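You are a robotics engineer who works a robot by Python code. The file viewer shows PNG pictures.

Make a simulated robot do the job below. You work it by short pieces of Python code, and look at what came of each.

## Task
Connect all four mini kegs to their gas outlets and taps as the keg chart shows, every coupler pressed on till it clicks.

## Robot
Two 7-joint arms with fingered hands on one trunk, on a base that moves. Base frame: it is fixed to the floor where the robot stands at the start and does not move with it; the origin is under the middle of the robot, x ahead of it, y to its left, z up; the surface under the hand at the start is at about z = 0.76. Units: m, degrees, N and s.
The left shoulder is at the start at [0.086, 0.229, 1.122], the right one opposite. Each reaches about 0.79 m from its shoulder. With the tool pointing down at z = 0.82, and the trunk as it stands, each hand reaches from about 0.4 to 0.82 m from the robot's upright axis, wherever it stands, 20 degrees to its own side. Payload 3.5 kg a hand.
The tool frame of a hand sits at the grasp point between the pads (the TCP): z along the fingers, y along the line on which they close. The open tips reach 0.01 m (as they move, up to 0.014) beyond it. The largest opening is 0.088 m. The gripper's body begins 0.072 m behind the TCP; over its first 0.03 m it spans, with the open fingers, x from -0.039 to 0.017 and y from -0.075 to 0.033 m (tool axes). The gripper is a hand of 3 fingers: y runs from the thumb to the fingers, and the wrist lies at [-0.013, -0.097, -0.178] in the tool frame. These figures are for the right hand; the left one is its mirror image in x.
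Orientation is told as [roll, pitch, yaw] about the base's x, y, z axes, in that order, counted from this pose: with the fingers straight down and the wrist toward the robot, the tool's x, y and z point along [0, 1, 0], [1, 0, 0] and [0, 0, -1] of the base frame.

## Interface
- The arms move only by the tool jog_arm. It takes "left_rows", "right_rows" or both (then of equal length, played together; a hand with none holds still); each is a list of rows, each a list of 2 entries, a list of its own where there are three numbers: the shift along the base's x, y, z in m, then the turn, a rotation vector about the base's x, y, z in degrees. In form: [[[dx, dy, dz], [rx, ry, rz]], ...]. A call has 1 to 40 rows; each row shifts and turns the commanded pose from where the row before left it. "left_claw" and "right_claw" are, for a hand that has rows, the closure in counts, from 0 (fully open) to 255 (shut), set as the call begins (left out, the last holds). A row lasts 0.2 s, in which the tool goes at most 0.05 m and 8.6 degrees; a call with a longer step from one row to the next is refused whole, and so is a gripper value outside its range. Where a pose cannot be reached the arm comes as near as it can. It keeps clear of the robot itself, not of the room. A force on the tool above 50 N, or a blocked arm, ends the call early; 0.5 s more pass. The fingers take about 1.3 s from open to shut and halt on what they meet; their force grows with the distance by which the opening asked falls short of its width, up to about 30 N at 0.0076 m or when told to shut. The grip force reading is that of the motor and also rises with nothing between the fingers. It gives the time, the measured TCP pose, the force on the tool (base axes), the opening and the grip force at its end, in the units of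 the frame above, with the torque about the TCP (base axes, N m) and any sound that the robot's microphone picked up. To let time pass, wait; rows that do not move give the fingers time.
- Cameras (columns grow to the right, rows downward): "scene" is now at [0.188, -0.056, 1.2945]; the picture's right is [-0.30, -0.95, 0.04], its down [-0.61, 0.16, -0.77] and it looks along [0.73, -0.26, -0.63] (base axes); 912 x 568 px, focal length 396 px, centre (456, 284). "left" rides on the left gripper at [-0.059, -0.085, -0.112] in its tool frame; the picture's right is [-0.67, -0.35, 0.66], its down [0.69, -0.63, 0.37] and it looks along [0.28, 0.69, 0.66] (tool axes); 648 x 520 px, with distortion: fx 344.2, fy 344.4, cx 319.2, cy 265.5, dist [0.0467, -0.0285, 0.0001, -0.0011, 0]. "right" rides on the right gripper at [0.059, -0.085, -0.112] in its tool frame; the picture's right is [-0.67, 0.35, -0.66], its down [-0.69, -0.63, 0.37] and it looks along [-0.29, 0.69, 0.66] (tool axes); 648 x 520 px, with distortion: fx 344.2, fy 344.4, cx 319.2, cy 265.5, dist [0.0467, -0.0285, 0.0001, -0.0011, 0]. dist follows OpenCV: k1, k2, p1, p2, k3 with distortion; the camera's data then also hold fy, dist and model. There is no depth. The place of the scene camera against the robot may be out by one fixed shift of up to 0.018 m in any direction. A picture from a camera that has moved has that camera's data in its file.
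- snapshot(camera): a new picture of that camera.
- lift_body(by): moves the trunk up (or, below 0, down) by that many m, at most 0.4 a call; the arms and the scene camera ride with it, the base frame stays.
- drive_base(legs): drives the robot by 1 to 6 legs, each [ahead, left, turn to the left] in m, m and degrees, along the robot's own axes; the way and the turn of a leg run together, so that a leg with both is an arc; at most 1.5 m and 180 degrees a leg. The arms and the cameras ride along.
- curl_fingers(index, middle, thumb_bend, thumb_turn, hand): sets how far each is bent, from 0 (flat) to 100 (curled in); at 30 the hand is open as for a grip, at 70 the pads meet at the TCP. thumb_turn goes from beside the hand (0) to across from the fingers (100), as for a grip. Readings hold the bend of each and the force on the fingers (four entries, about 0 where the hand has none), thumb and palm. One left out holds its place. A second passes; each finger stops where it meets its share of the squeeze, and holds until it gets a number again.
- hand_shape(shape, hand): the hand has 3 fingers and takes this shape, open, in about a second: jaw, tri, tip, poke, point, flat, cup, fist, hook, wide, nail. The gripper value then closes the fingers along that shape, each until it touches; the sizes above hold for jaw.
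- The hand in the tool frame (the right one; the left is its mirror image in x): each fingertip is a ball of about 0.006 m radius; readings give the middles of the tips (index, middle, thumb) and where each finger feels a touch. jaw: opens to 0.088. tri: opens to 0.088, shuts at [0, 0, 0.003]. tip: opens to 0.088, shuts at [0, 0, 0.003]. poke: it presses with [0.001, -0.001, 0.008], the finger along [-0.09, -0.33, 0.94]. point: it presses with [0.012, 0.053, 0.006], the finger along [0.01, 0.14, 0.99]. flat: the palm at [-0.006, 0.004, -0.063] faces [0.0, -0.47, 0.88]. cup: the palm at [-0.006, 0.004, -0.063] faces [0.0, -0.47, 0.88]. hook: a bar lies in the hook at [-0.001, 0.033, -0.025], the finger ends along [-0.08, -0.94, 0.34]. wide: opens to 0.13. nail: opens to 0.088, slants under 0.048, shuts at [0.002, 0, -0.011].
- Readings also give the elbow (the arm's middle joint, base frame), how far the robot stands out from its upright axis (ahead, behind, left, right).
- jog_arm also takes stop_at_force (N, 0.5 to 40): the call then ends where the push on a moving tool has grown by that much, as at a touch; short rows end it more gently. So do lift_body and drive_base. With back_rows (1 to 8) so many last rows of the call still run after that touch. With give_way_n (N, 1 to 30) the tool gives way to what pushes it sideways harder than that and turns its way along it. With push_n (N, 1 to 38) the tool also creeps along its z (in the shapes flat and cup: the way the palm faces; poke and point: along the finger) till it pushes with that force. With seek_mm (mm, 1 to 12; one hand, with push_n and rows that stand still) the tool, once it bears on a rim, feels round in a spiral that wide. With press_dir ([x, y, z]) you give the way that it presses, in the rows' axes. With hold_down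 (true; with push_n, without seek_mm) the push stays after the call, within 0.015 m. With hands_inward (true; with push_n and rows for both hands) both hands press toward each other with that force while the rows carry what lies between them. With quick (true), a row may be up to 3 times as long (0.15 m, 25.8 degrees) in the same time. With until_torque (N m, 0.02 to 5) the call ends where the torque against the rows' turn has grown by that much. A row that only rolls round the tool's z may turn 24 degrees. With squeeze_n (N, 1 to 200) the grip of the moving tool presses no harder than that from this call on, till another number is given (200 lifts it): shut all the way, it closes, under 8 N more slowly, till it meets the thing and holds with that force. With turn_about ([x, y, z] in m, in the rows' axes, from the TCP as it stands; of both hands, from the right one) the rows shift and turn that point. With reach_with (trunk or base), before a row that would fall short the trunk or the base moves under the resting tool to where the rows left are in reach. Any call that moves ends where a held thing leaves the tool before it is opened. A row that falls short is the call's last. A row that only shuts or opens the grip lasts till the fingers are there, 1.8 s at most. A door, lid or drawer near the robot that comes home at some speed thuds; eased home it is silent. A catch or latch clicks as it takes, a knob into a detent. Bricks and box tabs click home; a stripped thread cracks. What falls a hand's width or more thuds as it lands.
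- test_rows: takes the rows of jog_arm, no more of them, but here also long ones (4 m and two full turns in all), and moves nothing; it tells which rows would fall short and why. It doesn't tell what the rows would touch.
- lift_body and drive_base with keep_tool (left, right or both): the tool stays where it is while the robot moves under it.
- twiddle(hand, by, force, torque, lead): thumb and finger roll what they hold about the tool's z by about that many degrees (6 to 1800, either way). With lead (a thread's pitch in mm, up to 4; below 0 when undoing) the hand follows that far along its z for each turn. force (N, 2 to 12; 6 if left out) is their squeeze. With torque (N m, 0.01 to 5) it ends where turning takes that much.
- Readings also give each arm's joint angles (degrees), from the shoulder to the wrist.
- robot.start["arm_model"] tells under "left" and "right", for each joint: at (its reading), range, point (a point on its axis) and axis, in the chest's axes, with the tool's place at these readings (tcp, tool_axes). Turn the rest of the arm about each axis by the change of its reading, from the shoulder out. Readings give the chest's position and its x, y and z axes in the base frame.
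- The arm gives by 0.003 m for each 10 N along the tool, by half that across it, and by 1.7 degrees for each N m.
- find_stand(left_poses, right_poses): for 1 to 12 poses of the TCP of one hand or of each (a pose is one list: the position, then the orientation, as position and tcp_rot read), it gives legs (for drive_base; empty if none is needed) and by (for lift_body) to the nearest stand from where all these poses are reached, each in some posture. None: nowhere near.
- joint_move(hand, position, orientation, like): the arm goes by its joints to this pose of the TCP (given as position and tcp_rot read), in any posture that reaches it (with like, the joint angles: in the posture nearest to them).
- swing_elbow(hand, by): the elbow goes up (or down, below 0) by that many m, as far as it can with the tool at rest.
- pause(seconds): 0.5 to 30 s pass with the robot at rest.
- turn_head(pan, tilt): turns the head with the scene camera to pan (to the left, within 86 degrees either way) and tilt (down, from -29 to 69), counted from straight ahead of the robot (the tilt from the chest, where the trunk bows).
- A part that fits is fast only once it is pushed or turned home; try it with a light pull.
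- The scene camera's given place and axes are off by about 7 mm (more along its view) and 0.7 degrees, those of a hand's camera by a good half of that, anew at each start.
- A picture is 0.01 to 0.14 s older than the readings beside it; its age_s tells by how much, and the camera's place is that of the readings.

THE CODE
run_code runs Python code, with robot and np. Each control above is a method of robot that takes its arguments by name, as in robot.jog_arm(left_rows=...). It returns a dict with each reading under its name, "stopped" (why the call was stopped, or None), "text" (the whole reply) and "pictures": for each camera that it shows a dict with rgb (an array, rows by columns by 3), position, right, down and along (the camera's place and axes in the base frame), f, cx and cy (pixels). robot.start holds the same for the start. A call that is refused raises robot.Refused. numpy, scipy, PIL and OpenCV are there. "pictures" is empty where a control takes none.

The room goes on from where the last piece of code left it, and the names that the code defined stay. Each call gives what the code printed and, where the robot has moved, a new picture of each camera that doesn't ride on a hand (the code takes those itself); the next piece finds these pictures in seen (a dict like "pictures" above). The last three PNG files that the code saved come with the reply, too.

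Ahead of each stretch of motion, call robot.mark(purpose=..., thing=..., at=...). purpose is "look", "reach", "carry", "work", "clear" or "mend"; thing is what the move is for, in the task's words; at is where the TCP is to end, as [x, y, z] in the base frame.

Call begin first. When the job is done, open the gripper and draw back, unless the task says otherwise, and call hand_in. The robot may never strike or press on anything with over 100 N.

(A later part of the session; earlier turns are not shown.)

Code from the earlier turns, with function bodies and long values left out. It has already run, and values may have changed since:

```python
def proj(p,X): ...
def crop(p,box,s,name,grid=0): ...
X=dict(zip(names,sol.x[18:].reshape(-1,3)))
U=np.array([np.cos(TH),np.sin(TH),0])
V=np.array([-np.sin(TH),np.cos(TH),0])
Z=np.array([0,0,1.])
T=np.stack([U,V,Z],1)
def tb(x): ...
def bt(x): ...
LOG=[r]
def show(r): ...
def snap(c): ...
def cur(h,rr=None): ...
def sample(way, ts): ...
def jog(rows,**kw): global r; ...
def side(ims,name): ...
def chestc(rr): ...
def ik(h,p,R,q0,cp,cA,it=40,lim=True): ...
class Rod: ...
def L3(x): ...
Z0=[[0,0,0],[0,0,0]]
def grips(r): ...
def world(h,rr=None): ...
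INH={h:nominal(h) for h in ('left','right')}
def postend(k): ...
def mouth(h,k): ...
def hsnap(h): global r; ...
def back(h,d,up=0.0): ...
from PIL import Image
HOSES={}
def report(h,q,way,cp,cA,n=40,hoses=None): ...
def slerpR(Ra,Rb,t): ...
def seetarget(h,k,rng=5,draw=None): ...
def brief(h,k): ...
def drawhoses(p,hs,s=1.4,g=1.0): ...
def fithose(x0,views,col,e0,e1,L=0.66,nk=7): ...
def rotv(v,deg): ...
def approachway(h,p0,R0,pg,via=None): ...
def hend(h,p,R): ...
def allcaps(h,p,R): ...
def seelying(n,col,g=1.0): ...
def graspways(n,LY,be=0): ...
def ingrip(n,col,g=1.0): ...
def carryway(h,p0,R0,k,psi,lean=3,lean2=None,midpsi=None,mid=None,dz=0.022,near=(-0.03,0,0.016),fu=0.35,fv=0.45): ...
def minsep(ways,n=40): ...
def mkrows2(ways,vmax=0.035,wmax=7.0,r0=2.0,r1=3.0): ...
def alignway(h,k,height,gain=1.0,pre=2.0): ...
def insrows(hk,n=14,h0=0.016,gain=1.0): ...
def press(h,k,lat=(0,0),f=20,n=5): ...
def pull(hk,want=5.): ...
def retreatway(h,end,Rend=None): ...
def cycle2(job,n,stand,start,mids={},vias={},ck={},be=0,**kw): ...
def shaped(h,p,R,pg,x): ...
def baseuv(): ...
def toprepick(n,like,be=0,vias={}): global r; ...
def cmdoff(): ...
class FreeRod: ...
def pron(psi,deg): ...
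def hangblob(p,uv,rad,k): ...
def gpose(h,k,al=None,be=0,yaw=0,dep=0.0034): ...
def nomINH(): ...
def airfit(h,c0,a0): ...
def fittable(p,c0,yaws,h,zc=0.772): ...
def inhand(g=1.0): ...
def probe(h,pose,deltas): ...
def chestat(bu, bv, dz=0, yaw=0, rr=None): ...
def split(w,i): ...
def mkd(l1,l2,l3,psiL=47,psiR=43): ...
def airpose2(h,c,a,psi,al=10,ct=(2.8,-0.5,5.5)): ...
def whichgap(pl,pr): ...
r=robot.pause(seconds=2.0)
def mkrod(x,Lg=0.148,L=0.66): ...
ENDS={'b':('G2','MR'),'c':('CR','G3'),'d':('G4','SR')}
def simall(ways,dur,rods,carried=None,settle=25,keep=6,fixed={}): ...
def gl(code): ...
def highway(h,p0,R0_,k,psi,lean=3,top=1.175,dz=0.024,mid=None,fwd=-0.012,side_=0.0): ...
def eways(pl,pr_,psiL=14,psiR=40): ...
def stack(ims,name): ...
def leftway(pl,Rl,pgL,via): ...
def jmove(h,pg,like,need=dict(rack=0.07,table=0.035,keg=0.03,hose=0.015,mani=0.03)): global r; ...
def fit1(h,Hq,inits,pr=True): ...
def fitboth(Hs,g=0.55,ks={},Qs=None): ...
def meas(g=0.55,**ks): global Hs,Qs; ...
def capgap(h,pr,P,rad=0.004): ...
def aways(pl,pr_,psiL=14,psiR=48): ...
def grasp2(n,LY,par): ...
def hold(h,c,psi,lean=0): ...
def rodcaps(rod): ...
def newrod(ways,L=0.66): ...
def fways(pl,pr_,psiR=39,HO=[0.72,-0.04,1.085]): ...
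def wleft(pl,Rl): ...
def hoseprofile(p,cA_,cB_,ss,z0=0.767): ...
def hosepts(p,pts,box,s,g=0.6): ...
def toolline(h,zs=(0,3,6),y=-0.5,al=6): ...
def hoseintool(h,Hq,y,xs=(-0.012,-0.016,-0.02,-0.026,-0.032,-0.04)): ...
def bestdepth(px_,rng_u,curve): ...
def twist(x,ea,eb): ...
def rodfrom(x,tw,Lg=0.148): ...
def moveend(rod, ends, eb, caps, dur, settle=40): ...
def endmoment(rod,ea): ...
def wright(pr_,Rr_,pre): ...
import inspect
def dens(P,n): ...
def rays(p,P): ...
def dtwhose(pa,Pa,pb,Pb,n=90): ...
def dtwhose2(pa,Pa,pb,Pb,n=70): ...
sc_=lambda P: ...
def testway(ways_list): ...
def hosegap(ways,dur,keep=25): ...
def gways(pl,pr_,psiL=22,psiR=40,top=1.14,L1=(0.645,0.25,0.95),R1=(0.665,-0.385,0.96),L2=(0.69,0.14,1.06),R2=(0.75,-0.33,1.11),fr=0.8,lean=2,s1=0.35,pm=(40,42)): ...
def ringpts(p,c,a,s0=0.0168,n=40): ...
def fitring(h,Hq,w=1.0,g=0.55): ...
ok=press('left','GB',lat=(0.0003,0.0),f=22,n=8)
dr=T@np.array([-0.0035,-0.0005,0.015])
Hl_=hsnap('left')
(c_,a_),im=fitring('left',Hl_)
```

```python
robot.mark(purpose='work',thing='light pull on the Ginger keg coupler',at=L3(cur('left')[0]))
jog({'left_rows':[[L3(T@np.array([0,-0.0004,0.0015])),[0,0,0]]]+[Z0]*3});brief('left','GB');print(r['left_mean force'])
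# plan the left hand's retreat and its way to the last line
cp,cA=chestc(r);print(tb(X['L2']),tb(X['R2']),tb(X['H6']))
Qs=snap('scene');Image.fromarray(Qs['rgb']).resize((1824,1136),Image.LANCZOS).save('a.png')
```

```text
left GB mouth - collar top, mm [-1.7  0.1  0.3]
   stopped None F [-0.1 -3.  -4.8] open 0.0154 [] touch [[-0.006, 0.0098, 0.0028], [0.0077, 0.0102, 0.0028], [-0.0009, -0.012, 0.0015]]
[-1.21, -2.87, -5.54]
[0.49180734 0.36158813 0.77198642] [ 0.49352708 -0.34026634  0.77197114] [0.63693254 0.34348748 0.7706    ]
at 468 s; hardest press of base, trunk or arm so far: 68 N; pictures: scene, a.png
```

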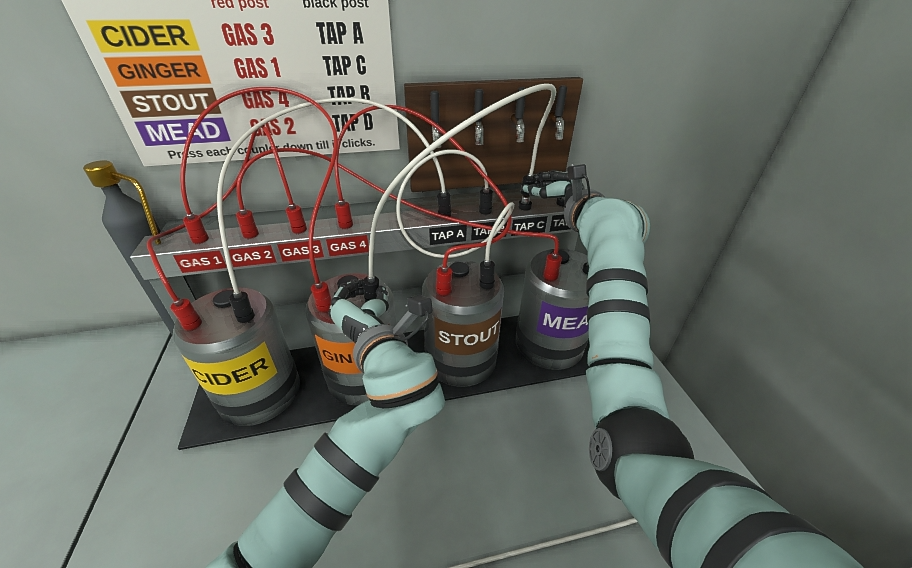

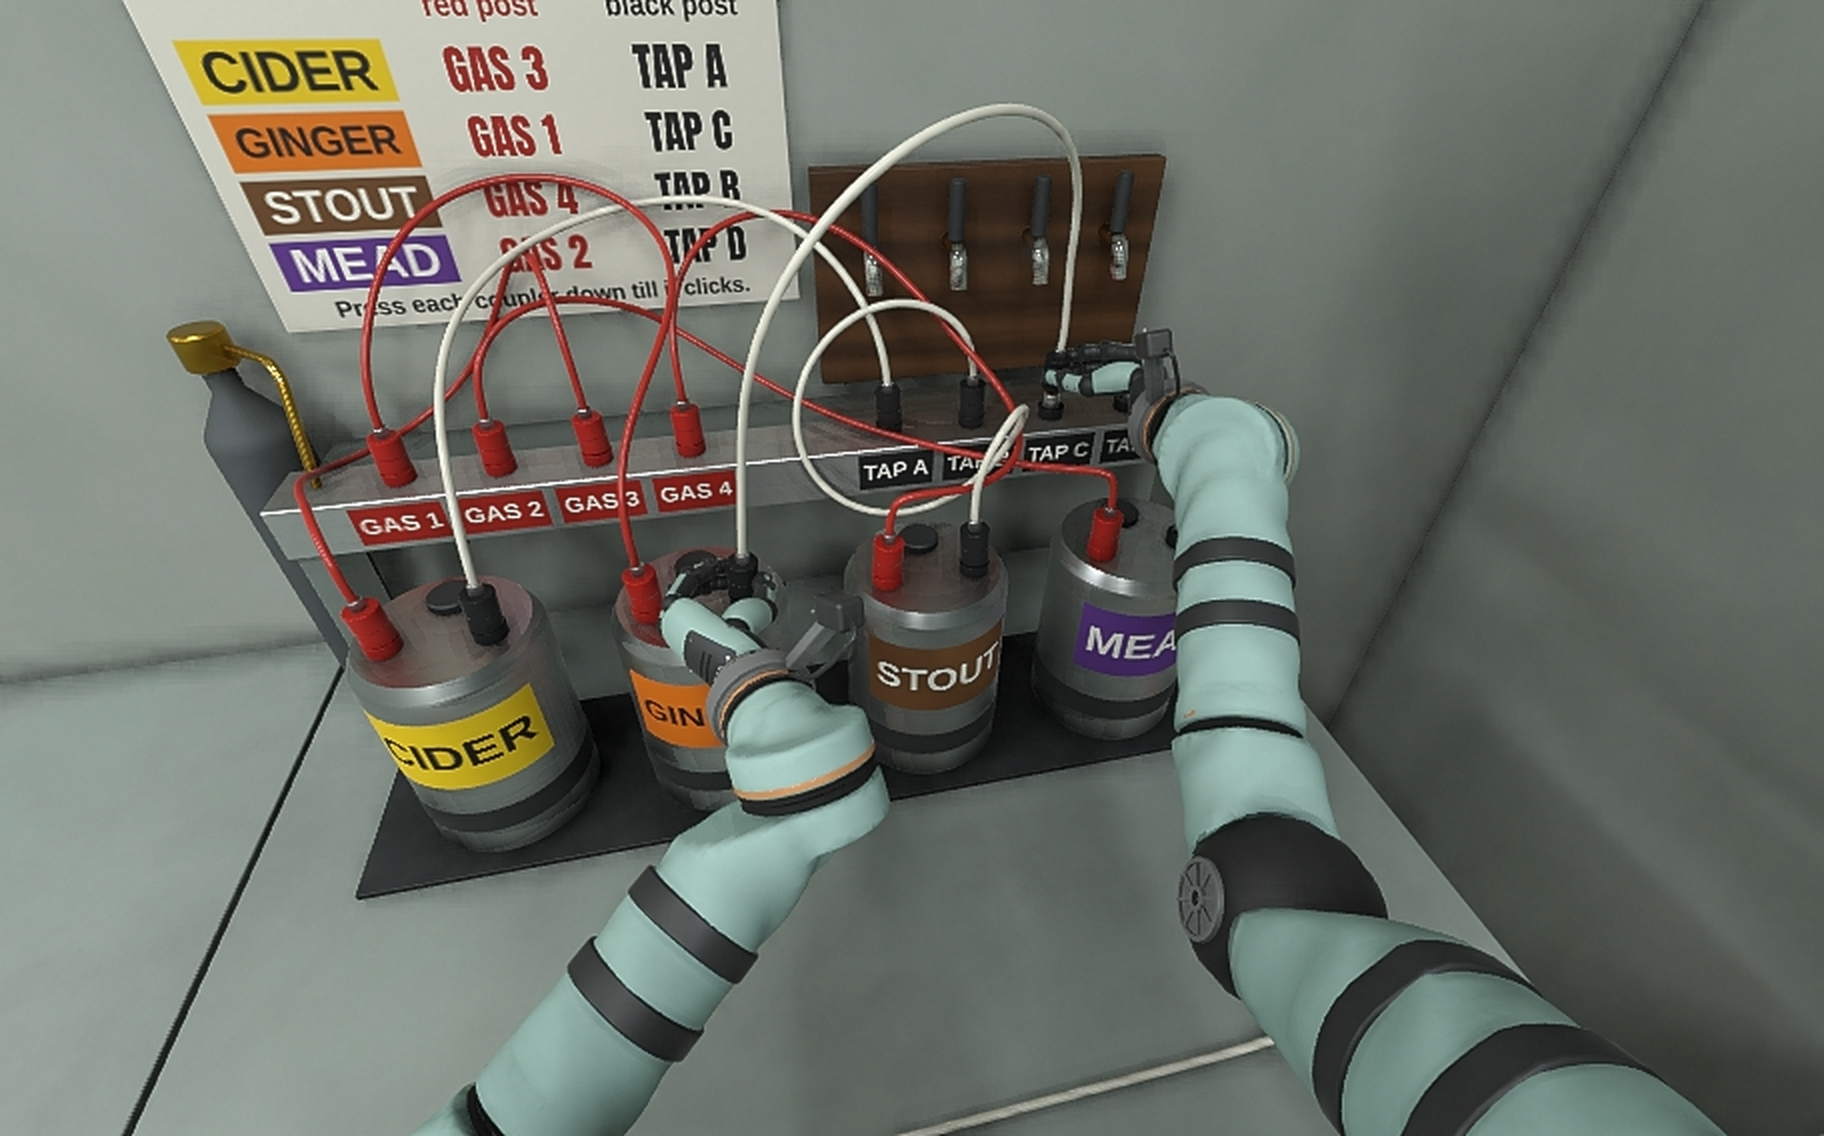

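```python
Qs=snap('scene');crop(Qs,(300,20,680,340),3.0,'a.png',20)
X['H2']=bt([0.4920,0.3615-0.049,0.7706]);cp,cA=chestc(r);ql0=np.array(r['left_joint angles']);p,R=cur('left')
INHsave=dict(INH)
hs={k:v for k,v in HOSES.items()}
for be in (0,-10,10):
    g=gpose('left','H2',al=13,be=be,dep=0.0024)
    preL=(g[0]+0.075*Z+0.014*V*-1,g[1])
    wl=[(0,p-0.003*Z,R),(0.1,back('left',0.024,0.009)[0],R),(0.38,bt([0.675,0.15,1.02]),slerpR(R,g[1],0.2)),(0.72,bt([0.55,0.275,0.95]),slerpR(R,g[1],0.72)),(1,*preL)]
    print('be',be);ql=report('left',ql0,wl,cp,cA);ql2=report('left',ql,[(0,*preL),(1,*g)],cp,cA,n=8);t=testway([({'left':wl},25),({'left':[(0,*preL),(1,*g)]},4)])
    print('   elbow',np.round(tb(ik('left',*g,ql2,cp,cA)[2][3]),3))
```

```text
be 0
left end q [  -6.  -23.   -6.  144.    5. -110.   10.] err 0.110 limit margin [ 60.   0. 113.   0. 133.  30.   2.] {'table': '0.028@0.36', 'handtable': '0.073@1.00', 'rack': '1.000@0.00', 'keg': '0.003@0.00', 'mani': '0.095@0.00', 'hose': '0.019@0.00'}
left end q [-16. -15.  -3. 136.   9. -86.   8.] err 0.104 limit margin [ 50.   0. 141.   0. 155.  54. 162.] {'table': '0.118@1.00', 'handtable': '-0.002@1.00', 'rack': '1.000@0.00', 'keg': '0.214@0.00', 'mani': '0.373@0.00', 'hose': '0.285@0.00'}
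left hand would fall short: row 15, 16, 17, 18, 19, 20, 21, 22, 23 (row 15: joint 4 at its end (1 is at the shoulder); short by 0.008 m and 2.0 degrees; another posture of the arm reaches the last pose; with reach_with the robot looks for a place from which the rows are in reach)
   elbow [0.124 0.227 0.872]
be -10
left end q [   2.  -13.   -4.  143.   26. -134.   31.] err 0.120 limit margin [ 68.   0. 113.   0.  69.   0.   2.] {'table': '0.028@0.36', 'handtable': '0.070@1.00', 'rack': '1.000@0.00', 'keg': '0.003@0.00', 'mani': '0.095@0.00', 'hose': '0.019@0.00'}
left end q [  -6.   -1.   -7.  133.   23. -111.   32.] err 0.000 limit margin [ 60.  10. 140.   1. 138.  30. 140.] {'table': '0.104@1.00', 'handtable': '-0.005@1.00', 'rack': '1.000@0.00', 'keg': '0.210@0.00', 'mani': '0.368@0.71', 'hose': '0.275@0.00'}
left hand would fall short: row 16, 17 (row 16: joint 4 at its end (1 is at the shoulder); short by 0.012 m and 3.0 degrees; another posture of the arm reaches the last pose; with reach_with the robot looks for a place from which the rows are in reach)
   elbow [0.163 0.302 0.852]
be 10
left end q [-19. -23. -11. 144.  -3. -81.   2.] err 0.116 limit margin [ 47.   0. 113.   0. 133.  52.   2.] {'table': '0.028@0.36', 'handtable': '0.071@1.00', 'rack': '1.000@0.00', 'keg': '0.003@0.00', 'mani': '0.095@0.00', 'hose': '0.019@0.00'}
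left end q [-24. -18.  -4. 136.   5. -64.  -2.] err 0.088 limit margin [ 42.   0. 136.   0. 159.  83. 169.] {'table': '0.108@1.00', 'handtable': '-0.004@1.00', 'rack': '1.000@0.00', 'keg': '0.220@0.00', 'mani': '0.378@0.29', 'hose': '0.289@0.00'}
left hand would fall short: row 15, 16, 17, 18, 19, 20, 21, 22, 23 (row 15: joint 4 at its end (1 is at the shoulder); short by 0.011 m and 3.0 degrees; another posture of the arm reaches the last pose; with reach_with the robot looks for a place from which the rows are in reach)
   elbow [0.09 0.21 0.89]
at 470 s; hardest press of base, trunk or arm so far: 68 N; pictures: scene, a.png
```

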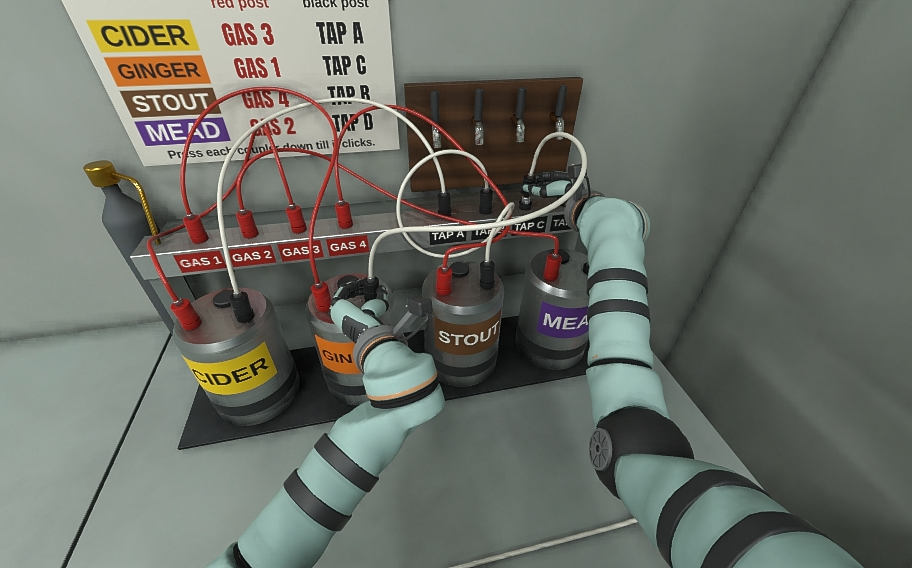

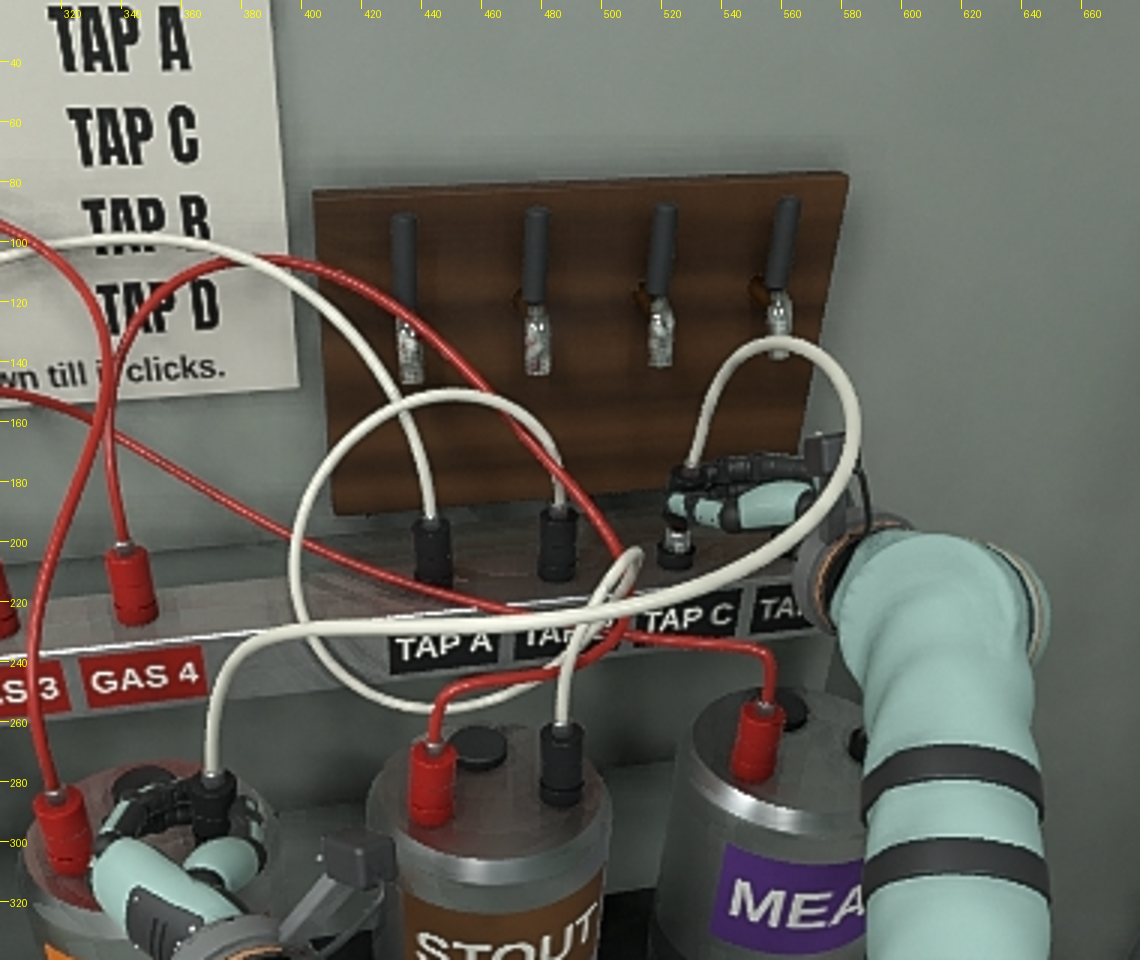

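```python
Hl_=hsnap('left');Hr_=hsnap('right');Qs=snap('scene');print(robot.snapshot(camera='scene').get('t'))
side([Image.fromarray(Hl_['rgb']).resize((972,780),Image.LANCZOS),Image.fromarray(Hr_['rgb']).resize((972,780),Image.LANCZOS)],'b.png');crop(Qs,(300,20,680,340),3.0,'a.png',20)
```

```text
left settled - reading mm [ 0.4  1.5 -0.7] deg 0.16
right settled - reading mm [-0.8 -0.1  0.8] deg 0.28
None
at 470 s; hardest press of base, trunk or arm so far: 68 N; pictures: b.png, a.png
```

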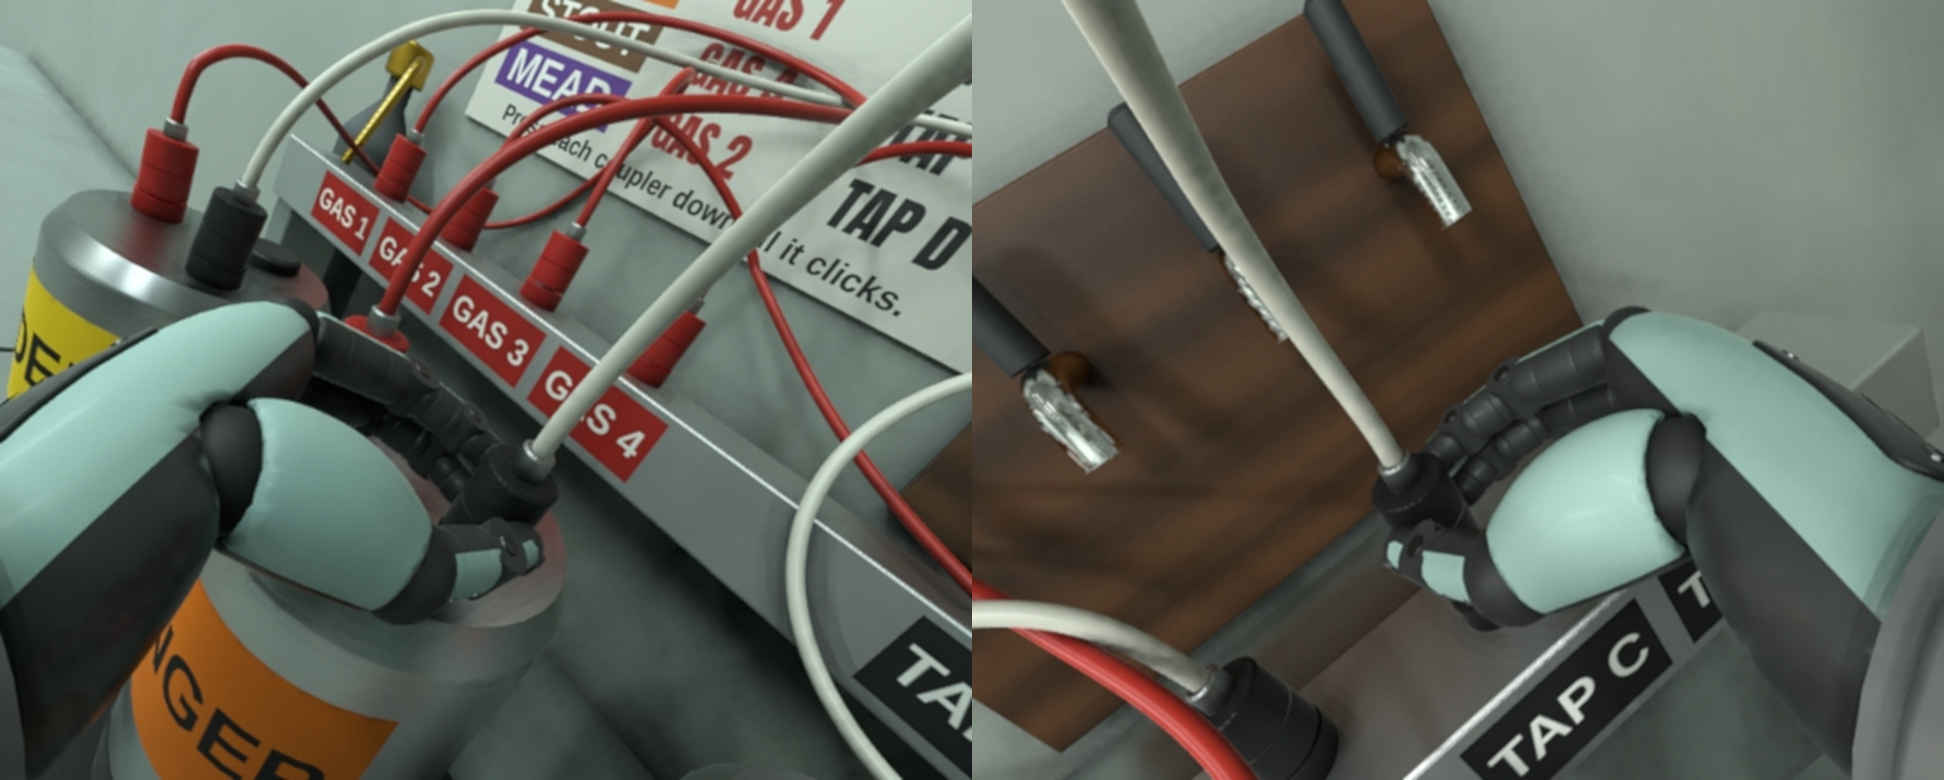

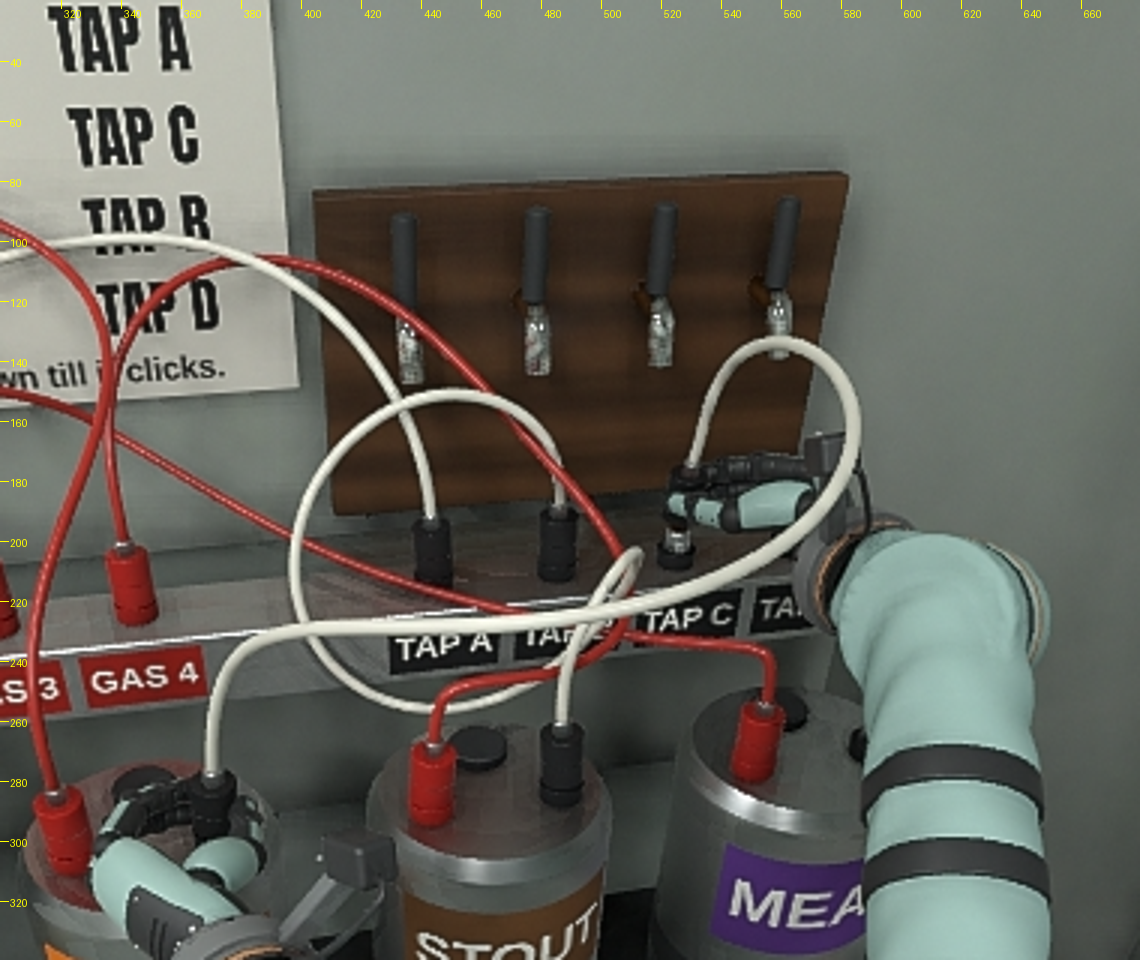

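```python
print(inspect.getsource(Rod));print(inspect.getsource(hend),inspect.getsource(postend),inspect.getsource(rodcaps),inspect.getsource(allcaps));print(ENDS)
xg0=dens(np.array([(0.80,0.046,1.003),(0.79,0.035,1.06),(0.74,-0.02,1.10),(0.70,-0.12,1.11),(0.73,-0.21,1.13),(0.82,-0.265,1.16),(0.91,-0.26,1.14),(0.938,-0.244,1.08)]),61)
xg=fithose(xg0,[Qs,Hl_,Hr_],'white',(np.array([0.80,0.046,1.003]),np.array([0,0,1.])),(tb(world('right')[0])+[0,0,0.022],np.array([-0.08,0,1.])),L=0.65)
print(np.round(xg[::5],3));drawhoses(Qs,[xg],2.0).crop((600,100,1400,700)).save('a.png')
```

```text
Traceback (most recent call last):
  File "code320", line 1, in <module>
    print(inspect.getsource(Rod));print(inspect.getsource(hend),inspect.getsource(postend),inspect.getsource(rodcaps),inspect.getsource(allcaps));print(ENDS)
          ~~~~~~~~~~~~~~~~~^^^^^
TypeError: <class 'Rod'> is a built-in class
at 470 s; hardest press of base, trunk or arm so far: 68 N; pictures: none, as the robot has not moved
```

```python
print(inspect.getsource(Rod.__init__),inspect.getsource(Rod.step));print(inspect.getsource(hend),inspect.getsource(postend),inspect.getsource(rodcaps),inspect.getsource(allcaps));print(ENDS)
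xg0=dens(np.array([(0.80,0.046,1.003),(0.79,0.035,1.06),(0.74,-0.02,1.10),(0.70,-0.12,1.11),(0.73,-0.21,1.13),(0.82,-0.265,1.16),(0.91,-0.26,1.14),(0.938,-0.244,1.08)]),61)
xg=fithose(xg0,[Qs,Hl_,Hr_],'white',(np.array([0.80,0.046,1.003]),np.array([0,0,1.])),(tb(world('right')[0])+[0,0,0.022],np.array([-0.08,0,1.])),L=0.65)
print(np.round(xg[::5],3));drawhoses(Qs,[xg],2.0).crop((600,100,1400,700)).save('a.png')
```

```text
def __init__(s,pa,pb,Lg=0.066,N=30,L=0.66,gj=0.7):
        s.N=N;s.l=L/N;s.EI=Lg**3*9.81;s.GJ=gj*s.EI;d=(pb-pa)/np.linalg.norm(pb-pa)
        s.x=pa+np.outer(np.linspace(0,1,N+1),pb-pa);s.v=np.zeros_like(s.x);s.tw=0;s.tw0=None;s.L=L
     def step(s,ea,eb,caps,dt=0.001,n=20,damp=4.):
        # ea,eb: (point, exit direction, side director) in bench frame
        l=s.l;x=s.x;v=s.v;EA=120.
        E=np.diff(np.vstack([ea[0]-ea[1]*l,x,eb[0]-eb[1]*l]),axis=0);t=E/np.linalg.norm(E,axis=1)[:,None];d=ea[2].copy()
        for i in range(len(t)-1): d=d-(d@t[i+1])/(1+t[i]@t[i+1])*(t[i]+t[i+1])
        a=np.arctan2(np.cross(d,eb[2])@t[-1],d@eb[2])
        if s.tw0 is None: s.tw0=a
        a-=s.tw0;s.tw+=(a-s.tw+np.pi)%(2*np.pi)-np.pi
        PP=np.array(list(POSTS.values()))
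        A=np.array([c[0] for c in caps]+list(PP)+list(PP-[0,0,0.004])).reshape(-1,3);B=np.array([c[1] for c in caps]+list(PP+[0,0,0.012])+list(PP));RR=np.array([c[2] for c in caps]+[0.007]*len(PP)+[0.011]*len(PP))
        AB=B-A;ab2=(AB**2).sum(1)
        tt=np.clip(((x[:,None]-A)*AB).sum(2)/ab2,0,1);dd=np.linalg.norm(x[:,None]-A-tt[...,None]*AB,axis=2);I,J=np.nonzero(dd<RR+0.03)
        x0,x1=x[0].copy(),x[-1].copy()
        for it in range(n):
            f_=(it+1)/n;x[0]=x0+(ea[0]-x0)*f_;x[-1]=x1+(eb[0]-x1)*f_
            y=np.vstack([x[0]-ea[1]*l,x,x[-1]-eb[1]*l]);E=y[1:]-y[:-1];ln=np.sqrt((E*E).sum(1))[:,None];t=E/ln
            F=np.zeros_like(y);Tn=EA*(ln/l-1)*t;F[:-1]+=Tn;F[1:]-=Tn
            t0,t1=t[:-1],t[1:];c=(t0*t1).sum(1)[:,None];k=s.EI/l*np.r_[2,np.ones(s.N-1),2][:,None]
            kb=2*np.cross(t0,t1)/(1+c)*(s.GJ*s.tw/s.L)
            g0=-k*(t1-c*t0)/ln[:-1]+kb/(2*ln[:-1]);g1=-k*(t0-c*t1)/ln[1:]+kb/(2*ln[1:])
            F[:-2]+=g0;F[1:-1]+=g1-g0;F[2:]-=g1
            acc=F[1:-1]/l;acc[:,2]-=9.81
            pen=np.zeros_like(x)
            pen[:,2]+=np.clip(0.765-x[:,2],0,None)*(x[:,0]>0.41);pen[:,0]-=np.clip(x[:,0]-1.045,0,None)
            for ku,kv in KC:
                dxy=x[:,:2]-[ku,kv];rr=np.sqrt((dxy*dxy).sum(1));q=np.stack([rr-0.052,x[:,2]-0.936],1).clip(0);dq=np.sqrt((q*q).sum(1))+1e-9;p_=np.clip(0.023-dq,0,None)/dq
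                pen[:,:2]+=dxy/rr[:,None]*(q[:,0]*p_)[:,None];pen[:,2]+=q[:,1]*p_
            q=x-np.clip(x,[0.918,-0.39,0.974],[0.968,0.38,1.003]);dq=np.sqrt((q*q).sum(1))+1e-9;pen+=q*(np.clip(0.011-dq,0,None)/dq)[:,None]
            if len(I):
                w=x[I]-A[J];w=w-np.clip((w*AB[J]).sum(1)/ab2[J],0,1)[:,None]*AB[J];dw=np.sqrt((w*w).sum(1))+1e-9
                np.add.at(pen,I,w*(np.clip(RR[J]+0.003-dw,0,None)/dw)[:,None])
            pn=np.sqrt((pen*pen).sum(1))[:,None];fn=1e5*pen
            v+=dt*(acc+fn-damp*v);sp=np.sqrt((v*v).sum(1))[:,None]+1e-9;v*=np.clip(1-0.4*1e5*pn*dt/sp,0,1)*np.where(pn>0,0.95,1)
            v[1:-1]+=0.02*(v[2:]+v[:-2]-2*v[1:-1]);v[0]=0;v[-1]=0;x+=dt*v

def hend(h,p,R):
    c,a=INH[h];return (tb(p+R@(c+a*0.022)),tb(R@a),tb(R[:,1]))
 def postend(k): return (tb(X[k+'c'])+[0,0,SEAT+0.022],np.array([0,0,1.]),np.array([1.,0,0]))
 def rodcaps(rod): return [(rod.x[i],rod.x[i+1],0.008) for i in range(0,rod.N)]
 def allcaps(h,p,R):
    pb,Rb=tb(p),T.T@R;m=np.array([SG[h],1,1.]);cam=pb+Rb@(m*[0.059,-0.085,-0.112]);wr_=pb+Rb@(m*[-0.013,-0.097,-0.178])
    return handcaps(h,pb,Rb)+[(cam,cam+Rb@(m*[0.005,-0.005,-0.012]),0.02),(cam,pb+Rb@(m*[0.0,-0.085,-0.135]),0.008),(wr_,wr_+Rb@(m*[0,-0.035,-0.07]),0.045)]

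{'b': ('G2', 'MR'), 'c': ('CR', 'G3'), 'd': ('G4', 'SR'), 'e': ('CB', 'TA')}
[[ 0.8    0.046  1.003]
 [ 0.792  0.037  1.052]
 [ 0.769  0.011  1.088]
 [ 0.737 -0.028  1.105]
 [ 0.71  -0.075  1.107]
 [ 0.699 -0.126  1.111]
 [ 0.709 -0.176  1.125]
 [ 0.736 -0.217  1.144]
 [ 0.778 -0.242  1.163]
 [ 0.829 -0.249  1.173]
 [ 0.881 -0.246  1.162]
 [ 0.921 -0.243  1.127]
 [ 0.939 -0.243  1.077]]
at 470 s; hardest press of base, trunk or arm so far: 68 N; pictures: a.png
```

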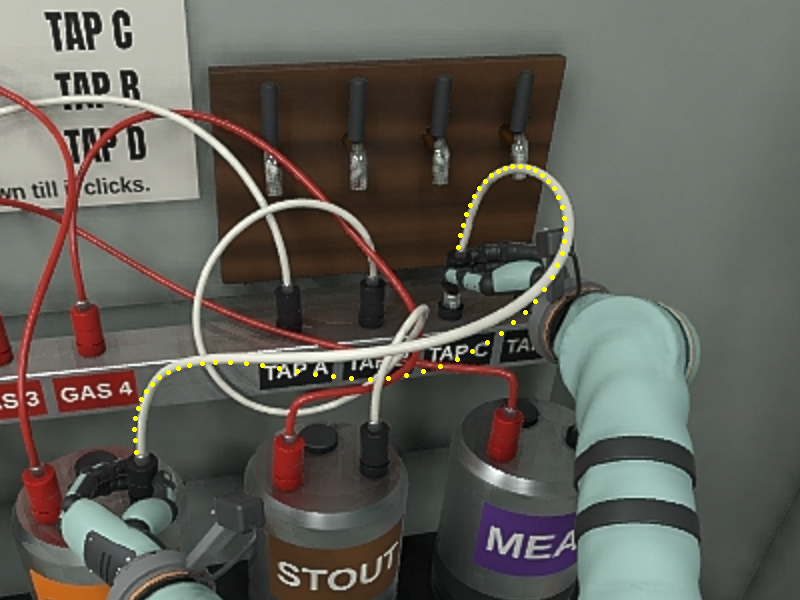

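```python
def gsim(way,dur,x0,tw=0.0,settle=40,caps0=[]):
    rod=mkrod(x0.copy(),L=0.66);n=int(dur/0.02);P,Rs=sample(way,np.linspace(0,1,n));Rs=Rs.as_matrix();ea=postend('GB');o=[]
    idx=[0]*40+list(range(n))+[n-1]*settle
    for j,i in enumerate(idx):
        rod.step(ea,hend('right',P[i],Rs[i]),allcaps('right',P[i],Rs[i])+caps0)
        if j==0: rod.tw0-=tw
        if j%10==9: o.append(rod.x.copy())
    return o
pR,RR_=cur('right');cR,aR=world('right')
caps0=[(HOSES[k][i],HOSES[k][i+3],0.004) for k in 'de' for i in range(0,len(HOSES[k])-3,3)]
for tw in (-1,-0.5,0,0.5,1):
    o=gsim([(0,pR,RR_),(1,pR+1e-5,RR_)],0.2,xg,tw=tw,settle=60,caps0=caps0);x=o[-1]
    uv=proj(Qs,x@T.T);print(tw,np.round(x[[5,10,15,20,25]],3).tolist(),np.round(uv[[5,10,15,20,25]]).tolist())
print(np.round(xg[[10,20,30,40,50]],3).tolist(),np.round(proj(Qs,xg[[10,20,30,40,50]]@T.T)).tolist())
```

```text
-1 [[0.763, 0.013, 1.093], [0.707, -0.068, 1.137], [0.704, -0.17, 1.167], [0.778, -0.244, 1.186], [0.881, -0.256, 1.163]] [[387.0, 233.0], [462.0, 217.0], [554.0, 185.0], [587.0, 140.0], [558.0, 132.0]]
-0.5 [[0.763, 0.016, 1.094], [0.707, -0.061, 1.143], [0.705, -0.163, 1.174], [0.779, -0.237, 1.19], [0.882, -0.253, 1.164]] [[384.0, 232.0], [456.0, 212.0], [548.0, 178.0], [583.0, 137.0], [557.0, 132.0]]
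0 [[0.763, 0.02, 1.096], [0.707, -0.055, 1.148], [0.707, -0.157, 1.18], [0.781, -0.232, 1.194], [0.882, -0.251, 1.165]] [[381.0, 231.0], [450.0, 208.0], [543.0, 173.0], [578.0, 134.0], [555.0, 131.0]]
0.5 [[0.763, 0.023, 1.097], [0.708, -0.05, 1.153], [0.708, -0.151, 1.185], [0.782, -0.227, 1.196], [0.882, -0.248, 1.165]] [[379.0, 230.0], [445.0, 205.0], [538.0, 169.0], [574.0, 133.0], [554.0, 131.0]]
1 [[0.764, 0.026, 1.098], [0.708, -0.045, 1.156], [0.708, -0.146, 1.188], [0.782, -0.222, 1.197], [0.881, -0.246, 1.165]] [[376.0, 230.0], [440.0, 203.0], [533.0, 166.0], [571.0, 132.0], [552.0, 131.0]]
[[0.769, 0.011, 1.088], [0.71, -0.075, 1.107], [0.709, -0.176, 1.125], [0.778, -0.242, 1.163], [0.881, -0.246, 1.162]] [[389.0, 234.0], [466.0, 238.0], [550.0, 216.0], [582.0, 159.0], [552.0, 134.0]]
at 470 s; hardest press of base, trunk or arm so far: 68 N; pictures: none, as the robot has not moved
```

```python
def gsim(way,dur,x0,tw=0.0,settle=40,caps0=[],Lg=0.148,pre=40):
    rod=mkrod(x0.copy(),Lg=Lg,L=0.66);n=int(dur/0.02);P,Rs=sample(way,np.linspace(0,1,n));Rs=Rs.as_matrix();ea=postend('GB');o=[]
    idx=[0]*pre+list(range(n))+[n-1]*settle
    for j,i in enumerate(idx):
        rod.step(ea,hend('right',P[i],Rs[i]),allcaps('right',P[i],Rs[i])+caps0)
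        if j==0: rod.tw0-=tw
        if j%10==9: o.append(rod.x.copy())
    return o
for Lg in (0.142,0.136,0.13):
  for tw in (-0.8,0):
    o=gsim([(0,pR,RR_),(1,pR+1e-5,RR_)],0.2,xg,tw=tw,settle=60,caps0=caps0,Lg=Lg);x=o[-1]
    uv=proj(Qs,x@T.T);print(Lg,tw,np.round(x[15],3).tolist(),np.round(uv[[5,10,15,20,25]]).tolist())
```

```text
0.142 -0.8 [0.693, -0.188, 1.121] [[394.0, 240.0], [475.0, 245.0], [565.0, 225.0], [596.0, 170.0], [563.0, 140.0]]
0.142 0 [0.691, -0.176, 1.136] [[389.0, 239.0], [467.0, 239.0], [558.0, 215.0], [589.0, 163.0], [560.0, 139.0]]
0.136 -0.8 [0.691, -0.198, 1.086] [[400.0, 247.0], [482.0, 264.0], [568.0, 250.0], [598.0, 190.0], [566.0, 147.0]]
0.136 0 [0.687, -0.191, 1.083] [[397.0, 248.0], [478.0, 268.0], [564.0, 255.0], [594.0, 195.0], [565.0, 149.0]]
0.13 -0.8 [0.688, -0.196, 1.078] [[400.0, 250.0], [482.0, 273.0], [566.0, 257.0], [595.0, 193.0], [565.0, 148.0]]
0.13 0 [0.685, -0.19, 1.077] [[397.0, 251.0], [478.0, 275.0], [563.0, 260.0], [592.0, 198.0], [565.0, 151.0]]
at 470 s; hardest press of base, trunk or arm so far: 68 N; pictures: none, as the robot has not moved
```

```python
x1=gsim([(0,pR,RR_),(1,pR+1e-5,RR_)],0.2,xg,tw=-0.2,settle=60,caps0=caps0,Lg=0.142)[-1]
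def leanpose(th,az,dz,yaw=0,dxy=(0,0)):
    d=np.cos(np.radians(az))*U+np.sin(np.radians(az))*V;Q_=rotv(np.cross(Z,d),th)@rotv(Z,yaw)
    c=cR+dz*Z+dxy[0]*U+dxy[1]*V;R_=Q_@RR_;return c-R_@INH['right'][0],R_
endp=leanpose(7,15,0.0)
for th,az,dz,yaw in ((20,25,0.01,0),(30,25,0.015,0),(40,25,0.02,0),(30,50,0.015,0),(30,25,0.015,-15),(30,25,0.015,15)):
    lp=leanpose(th,az,dz,yaw);way=[(0,pR,RR_),(0.3,*lp),(0.6,lp[0]+1e-5,lp[1]),(1,*endp)]
    o=gsim(way,3.6,x1,tw=-0.2,settle=60,caps0=caps0,Lg=0.142,pre=10)
    print(th,az,dz,yaw,np.round([x[15,0] for x in o[::2]],2),'end',np.round(o[-1][15],2))
```

```text
20 25 0.01 0 [0.69 0.7  0.71 0.72 0.72 0.72 0.72 0.72 0.71 0.71 0.7  0.7  0.7 ] end [ 0.7  -0.17  1.16]
30 25 0.015 0 [0.69 0.7  0.72 0.74 0.74 0.74 0.74 0.73 0.75 0.73 0.71 0.71 0.7 ] end [ 0.7  -0.17  1.16]
40 25 0.02 0 [0.69 0.71 0.73 0.76 0.76 0.76 0.76 0.77 0.84 0.92 0.99 1.02 1.03] end [1.03 0.   1.15]
30 50 0.015 0 [0.69 0.7  0.7  0.72 0.75 0.84 0.99 1.01 1.01 1.01 1.02 1.03 1.03] end [1.03 0.   1.16]
30 25 0.015 -15 [0.69 0.7  0.73 0.79 0.92 1.03 1.03 1.03 1.03 1.03 1.03 1.03 1.03] end [1.03 0.   1.14]
30 25 0.015 15 [0.69 0.71 0.72 0.74 0.74 0.74 0.74 0.73 0.72 0.71 0.71 0.7  0.7 ] end [ 0.7  -0.17  1.16]
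at 470 s; hardest press of base, trunk or arm so far: 68 N; pictures: none, as the robot has not moved
```

```python
cp,cA=chestc(r);qr0=np.array(r['right_joint angles'])
for th,az,dz,yaw in ((20,60,0.008,-15),(25,55,0.01,-15),(30,50,0.012,-15),(25,75,0.01,-10),(20,60,0.008,-25)):
    lp=leanpose(th,az,dz,yaw);way=[(0,pR,RR_),(0.35,*lp),(0.55,lp[0]+1e-5,lp[1]),(1,*endp)]
    res=[]
    for Lg,tw in ((0.142,-0.2),(0.138,-0.8)):
        o=gsim(way,3.0,x1,tw=tw,settle=40,caps0=caps0,Lg=Lg,pre=10);res.append(np.round([x[15,0] for x in o[::2]],2))
    print(th,az,dz,yaw,*res,sep=' ');report('right',qr0,way,cp,cA,n=16,hoses={k:HOSES[k] for k in 'bdf'});t=testway([({'right':way},16)])
```

```text
20 60 0.008 -15 [0.69 0.69 0.7  0.71 0.73 0.73 0.73 0.71 0.7  0.71] [0.69 0.69 0.69 0.7  0.7  0.7  0.7  0.7  0.7  0.7 ]
right end q [ 64.  11.  38.  67.  29. -58.  64.] err 0.000 limit margin [106.  28. 109.  65. 129. 106.  98.] {'table': '0.118@0.00', 'handtable': '0.266@0.00', 'rack': '0.220@0.00', 'keg': '0.060@0.00', 'mani': '0.029@1.00', 'hose': '0.011@0.00'}
every row is in reach
right fingertips at the last pose, as now bent (base frame): [[0.826, -0.531, 1.062], [0.822, -0.532, 1.048], [0.813, -0.505, 1.058]]
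25 55 0.01 -15 [0.69 0.69 0.7  0.73 0.77 0.82 0.9  1.   1.02 1.03] [0.69 0.69 0.7  0.71 0.72 0.72 0.71 0.7  0.7  0.7 ]
right end q [ 64.  11.  38.  67.  29. -59.  64.] err 0.000 limit margin [104.  29. 109.  65. 129. 105.  97.] {'table': '0.118@0.00', 'handtable': '0.266@0.00', 'rack': '0.220@0.00', 'keg': '0.060@0.00', 'mani': '0.029@1.00', 'hose': '0.011@0.00'}
every row is in reach
right fingertips at the last pose, as now bent (base frame): [[0.826, -0.531, 1.062], [0.822, -0.533, 1.048], [0.813, -0.505, 1.058]]
30 50 0.012 -15 [0.69 0.69 0.71 0.76 0.84 1.   1.01 1.01 1.01 1.02] [0.69 0.69 0.71 0.73 0.75 0.78 0.8  0.8  0.77 0.71]
right end q [ 64.  11.  38.  67.  29. -58.  64.] err 0.000 limit margin [102.  30. 109.  65. 129.  99.  95.] {'table': '0.118@0.00', 'handtable': '0.266@0.00', 'rack': '0.220@0.00', 'keg': '0.060@0.00', 'mani': '0.029@1.00', 'hose': '0.011@0.00'}
every row is in reach
right fingertips at the last pose, as now bent (base frame): [[0.826, -0.531, 1.062], [0.822, -0.533, 1.049], [0.813, -0.505, 1.058]]
25 75 0.01 -10 [0.69 0.69 0.69 0.7  0.71 0.72 0.71 0.71 0.7  0.71] [0.69 0.69 0.69 0.69 0.69 0.69 0.69 0.7  0.7  0.7 ]
right end q [ 64.  11.  37.  67.  29. -58.  65.] err 0.000 limit margin [106.  31. 110.  65. 129. 106. 107.] {'table': '0.118@0.00', 'handtable': '0.266@0.00', 'rack': '0.220@0.00', 'keg': '0.060@0.00', 'mani': '0.029@1.00', 'hose': '0.011@0.00'}
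every row is in reach
right fingertips at the last pose, as now bent (base frame): [[0.826, -0.531, 1.062], [0.822, -0.533, 1.048], [0.813, -0.505, 1.058]]
20 60 0.008 -25 [0.69 0.69 0.7  0.71 0.73 0.74 0.73 0.72 0.7  0.71] [0.69 0.69 0.69 0.7  0.7  0.7  0.7  0.7  0.7  0.7 ]
right end q [ 65.   9.  40.  67.  28. -59.  62.] err 0.000 limit margin [104.  21. 107.  65. 129. 105.  87.] {'table': '0.118@0.07', 'handtable': '0.266@0.00', 'rack': '0.220@0.00', 'keg': '0.060@0.00', 'mani': '0.029@1.00', 'hose': '0.003@0.40'}
every row is in reach
right fingertips at the last pose, as now bent (base frame): [[0.826, -0.531, 1.062], [0.822, -0.533, 1.048], [0.813, -0.505, 1.058]]
at 470 s; hardest press of base, trunk or arm so far: 68 N; pictures: scene
```

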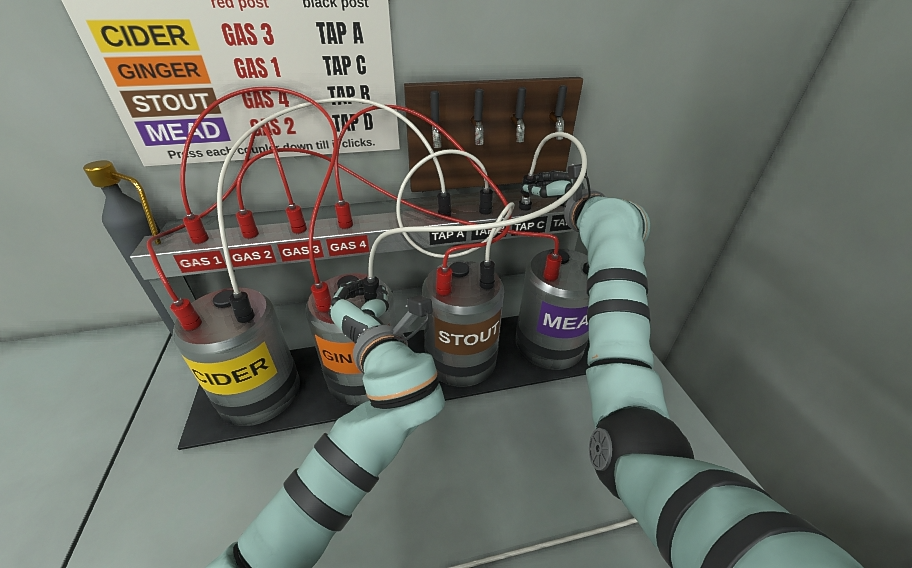

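```python
Hr_=hsnap('right');(c_,a_),im=fitring('right',Hr_);im.save('a.png');grips(r)
for th,az,dz,yaw,dxy in ((38,45,0.015,-15,(0,0)),(45,45,0.02,-15,(0,0)),(38,35,0.015,-20,(0,0)),(35,45,0.03,-15,(-0.02,0.02)),(35,45,0.015,-15,(0,-0.03))):
    lp=leanpose(th,az,dz,yaw,dxy);way=[(0,pR,RR_),(0.38,*lp),(0.55,lp[0]+1e-5,lp[1]),(1,*endp)]
    res=[]
    for Lg,tw in ((0.142,-0.2),(0.138,-0.8)):
        o=gsim(way,3.2,x1,tw=tw,settle=40,caps0=caps0,Lg=Lg,pre=10);res.append(np.round([x[15,0] for x in o[::2]],2))
    print(th,az,dz,yaw,*res,sep=' ');report('right',qr0,way,cp,cA,n=16,hoses={k:HOSES[k] for k in 'bdf'});t=testway([({'right':way},16)])
```

```text
right settled - reading mm [0. 0. 0.] deg 0.00
   right -148.0 [-2.   0.6  6.5 19.1 -0.2] [136.3  13.1   0.7]
   right -148.0 [-2.   0.6  6.5 19.1 -0.2] [136.3  13.1   0.7]
   right -148.0 [-2.   0.6  6.5 19.1 -0.2] [136.3  13.1   0.7]
   right -148.0 [-2.   0.6  6.5 19.1 -0.2] [136.2  13.2   0.7]
   right -148.0 [-2.   0.6  6.5 19.1 -0.2] [136.3  13.1   0.7]
left open 0.0154 ff [11.6, 4.4, 0.0, 0.1, 19.7, 0.1] tips [[-0.0057, 0.013, 0.0029], [0.0084, 0.0134, 0.0029], [-0.0005, -0.0152, 0.0017]] touch [[-0.006, 0.0098, 0.0028], [0.0077, 0.0102, 0.0028], [-0.0009, -0.012, 0.0015]]
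right open 0.0162 ff [13.1, 5.8, 0.0, 0.0, 19.0, 0.0] tips [[0.0072, 0.0142, 0.0023], [-0.0081, 0.0144, 0.0025], [0.001, -0.0156, 0.0012]] touch [[0.0072, 0.0112, 0.0025], [-0.0076, 0.0115, 0.0037], [0.0013, -0.0105, 0.0014]]
38 45 0.015 -15 [0.69 0.7  0.72 0.78 0.94 1.03 1.03 1.03 1.03 1.03 1.03] [0.69 0.69 0.71 0.74 0.81 0.97 1.03 1.04 1.04 1.04 1.04]
right end q [ 64.  11.  38.  67.  29. -58.  65.] err 0.000 limit margin [ 97.  32. 109.  61. 129.  91.  94.] {'table': '0.118@0.00', 'handtable': '0.266@0.00', 'rack': '0.220@0.00', 'keg': '0.060@0.00', 'mani': '0.029@1.00', 'hose': '0.011@0.00'}
every row is in reach
right fingertips at the last pose, as now bent (base frame): [[0.826, -0.531, 1.061], [0.822, -0.533, 1.048], [0.813, -0.505, 1.058]]
45 45 0.02 -15 [0.69 0.7  0.73 0.82 1.02 1.03 1.03 1.03 1.03 1.03 1.03] [0.69 0.69 0.72 0.76 0.89 1.03 1.03 1.04 1.04 1.04 1.04]
right end q [ 64.  11.  37.  67.  29. -58.  65.] err 0.000 limit margin [ 94.  33. 110.  57. 129.  87.  94.] {'table': '0.118@0.00', 'handtable': '0.266@0.00', 'rack': '0.220@0.00', 'keg': '0.060@0.00', 'mani': '0.029@1.00', 'hose': '0.011@0.00'}
every row is in reach
right fingertips at the last pose, as now bent (base frame): [[0.826, -0.531, 1.062], [0.822, -0.533, 1.049], [0.813, -0.505, 1.058]]
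38 35 0.015 -20 [0.69 0.7  0.73 0.8  0.99 1.03 1.03 1.03 1.03 1.03 1.03] [0.69 0.69 0.72 0.76 0.85 1.01 1.03 1.04 1.04 1.04 1.04]
right end q [ 64.  10.  38.  67.  29. -59.  64.] err 0.000 limit margin [ 94.  31. 109.  57. 129.  88.  86.] {'table': '0.118@0.00', 'handtable': '0.266@0.00', 'rack': '0.220@0.00', 'keg': '0.060@0.00', 'mani': '0.029@1.00', 'hose': '0.011@0.00'}
every row is in reach
right fingertips at the last pose, as now bent (base frame): [[0.826, -0.531, 1.062], [0.822, -0.533, 1.049], [0.813, -0.505, 1.058]]
35 45 0.03 -15 [0.69 0.69 0.7  0.74 0.86 1.03 1.03 1.03 1.03 1.03 1.03] [0.69 0.68 0.69 0.71 0.76 0.85 1.01 1.03 1.04 1.04 1.04]
right end q [ 64.  11.  37.  67.  29. -58.  65.] err 0.000 limit margin [100.  28. 110.  65. 129.  86.  92.] {'table': '0.118@0.00', 'handtable': '0.266@0.00', 'rack': '0.220@0.00', 'keg': '0.060@0.00', 'mani': '0.029@1.00', 'hose': '0.011@0.00'}
every row is in reach
right fingertips at the last pose, as now bent (base frame): [[0.826, -0.531, 1.062], [0.822, -0.532, 1.048], [0.813, -0.505, 1.058]]
35 45 0.015 -15 [0.69 0.7  0.71 0.77 0.9  1.02 1.03 1.03 1.03 1.03 1.03] [0.69 0.7  0.71 0.73 0.79 0.9  1.   1.01 1.01 1.01 1.01]
right end q [ 64.  11.  37.  67.  29. -58.  65.] err 0.000 limit margin [ 99.  34. 110.  61. 129.  94.  96.] {'table': '0.118@0.00', 'handtable': '0.266@0.00', 'rack': '0.220@0.00', 'keg': '0.060@0.00', 'mani': '0.029@1.00', 'hose': '0.011@0.00'}
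every row is in reach
right fingertips at the last pose, as now bent (base frame): [[0.826, -0.531, 1.062], [0.822, -0.533, 1.048], [0.813, -0.505, 1.058]]
at 470 s; hardest press of base, trunk or arm so far: 68 N; pictures: scene, a.png
```

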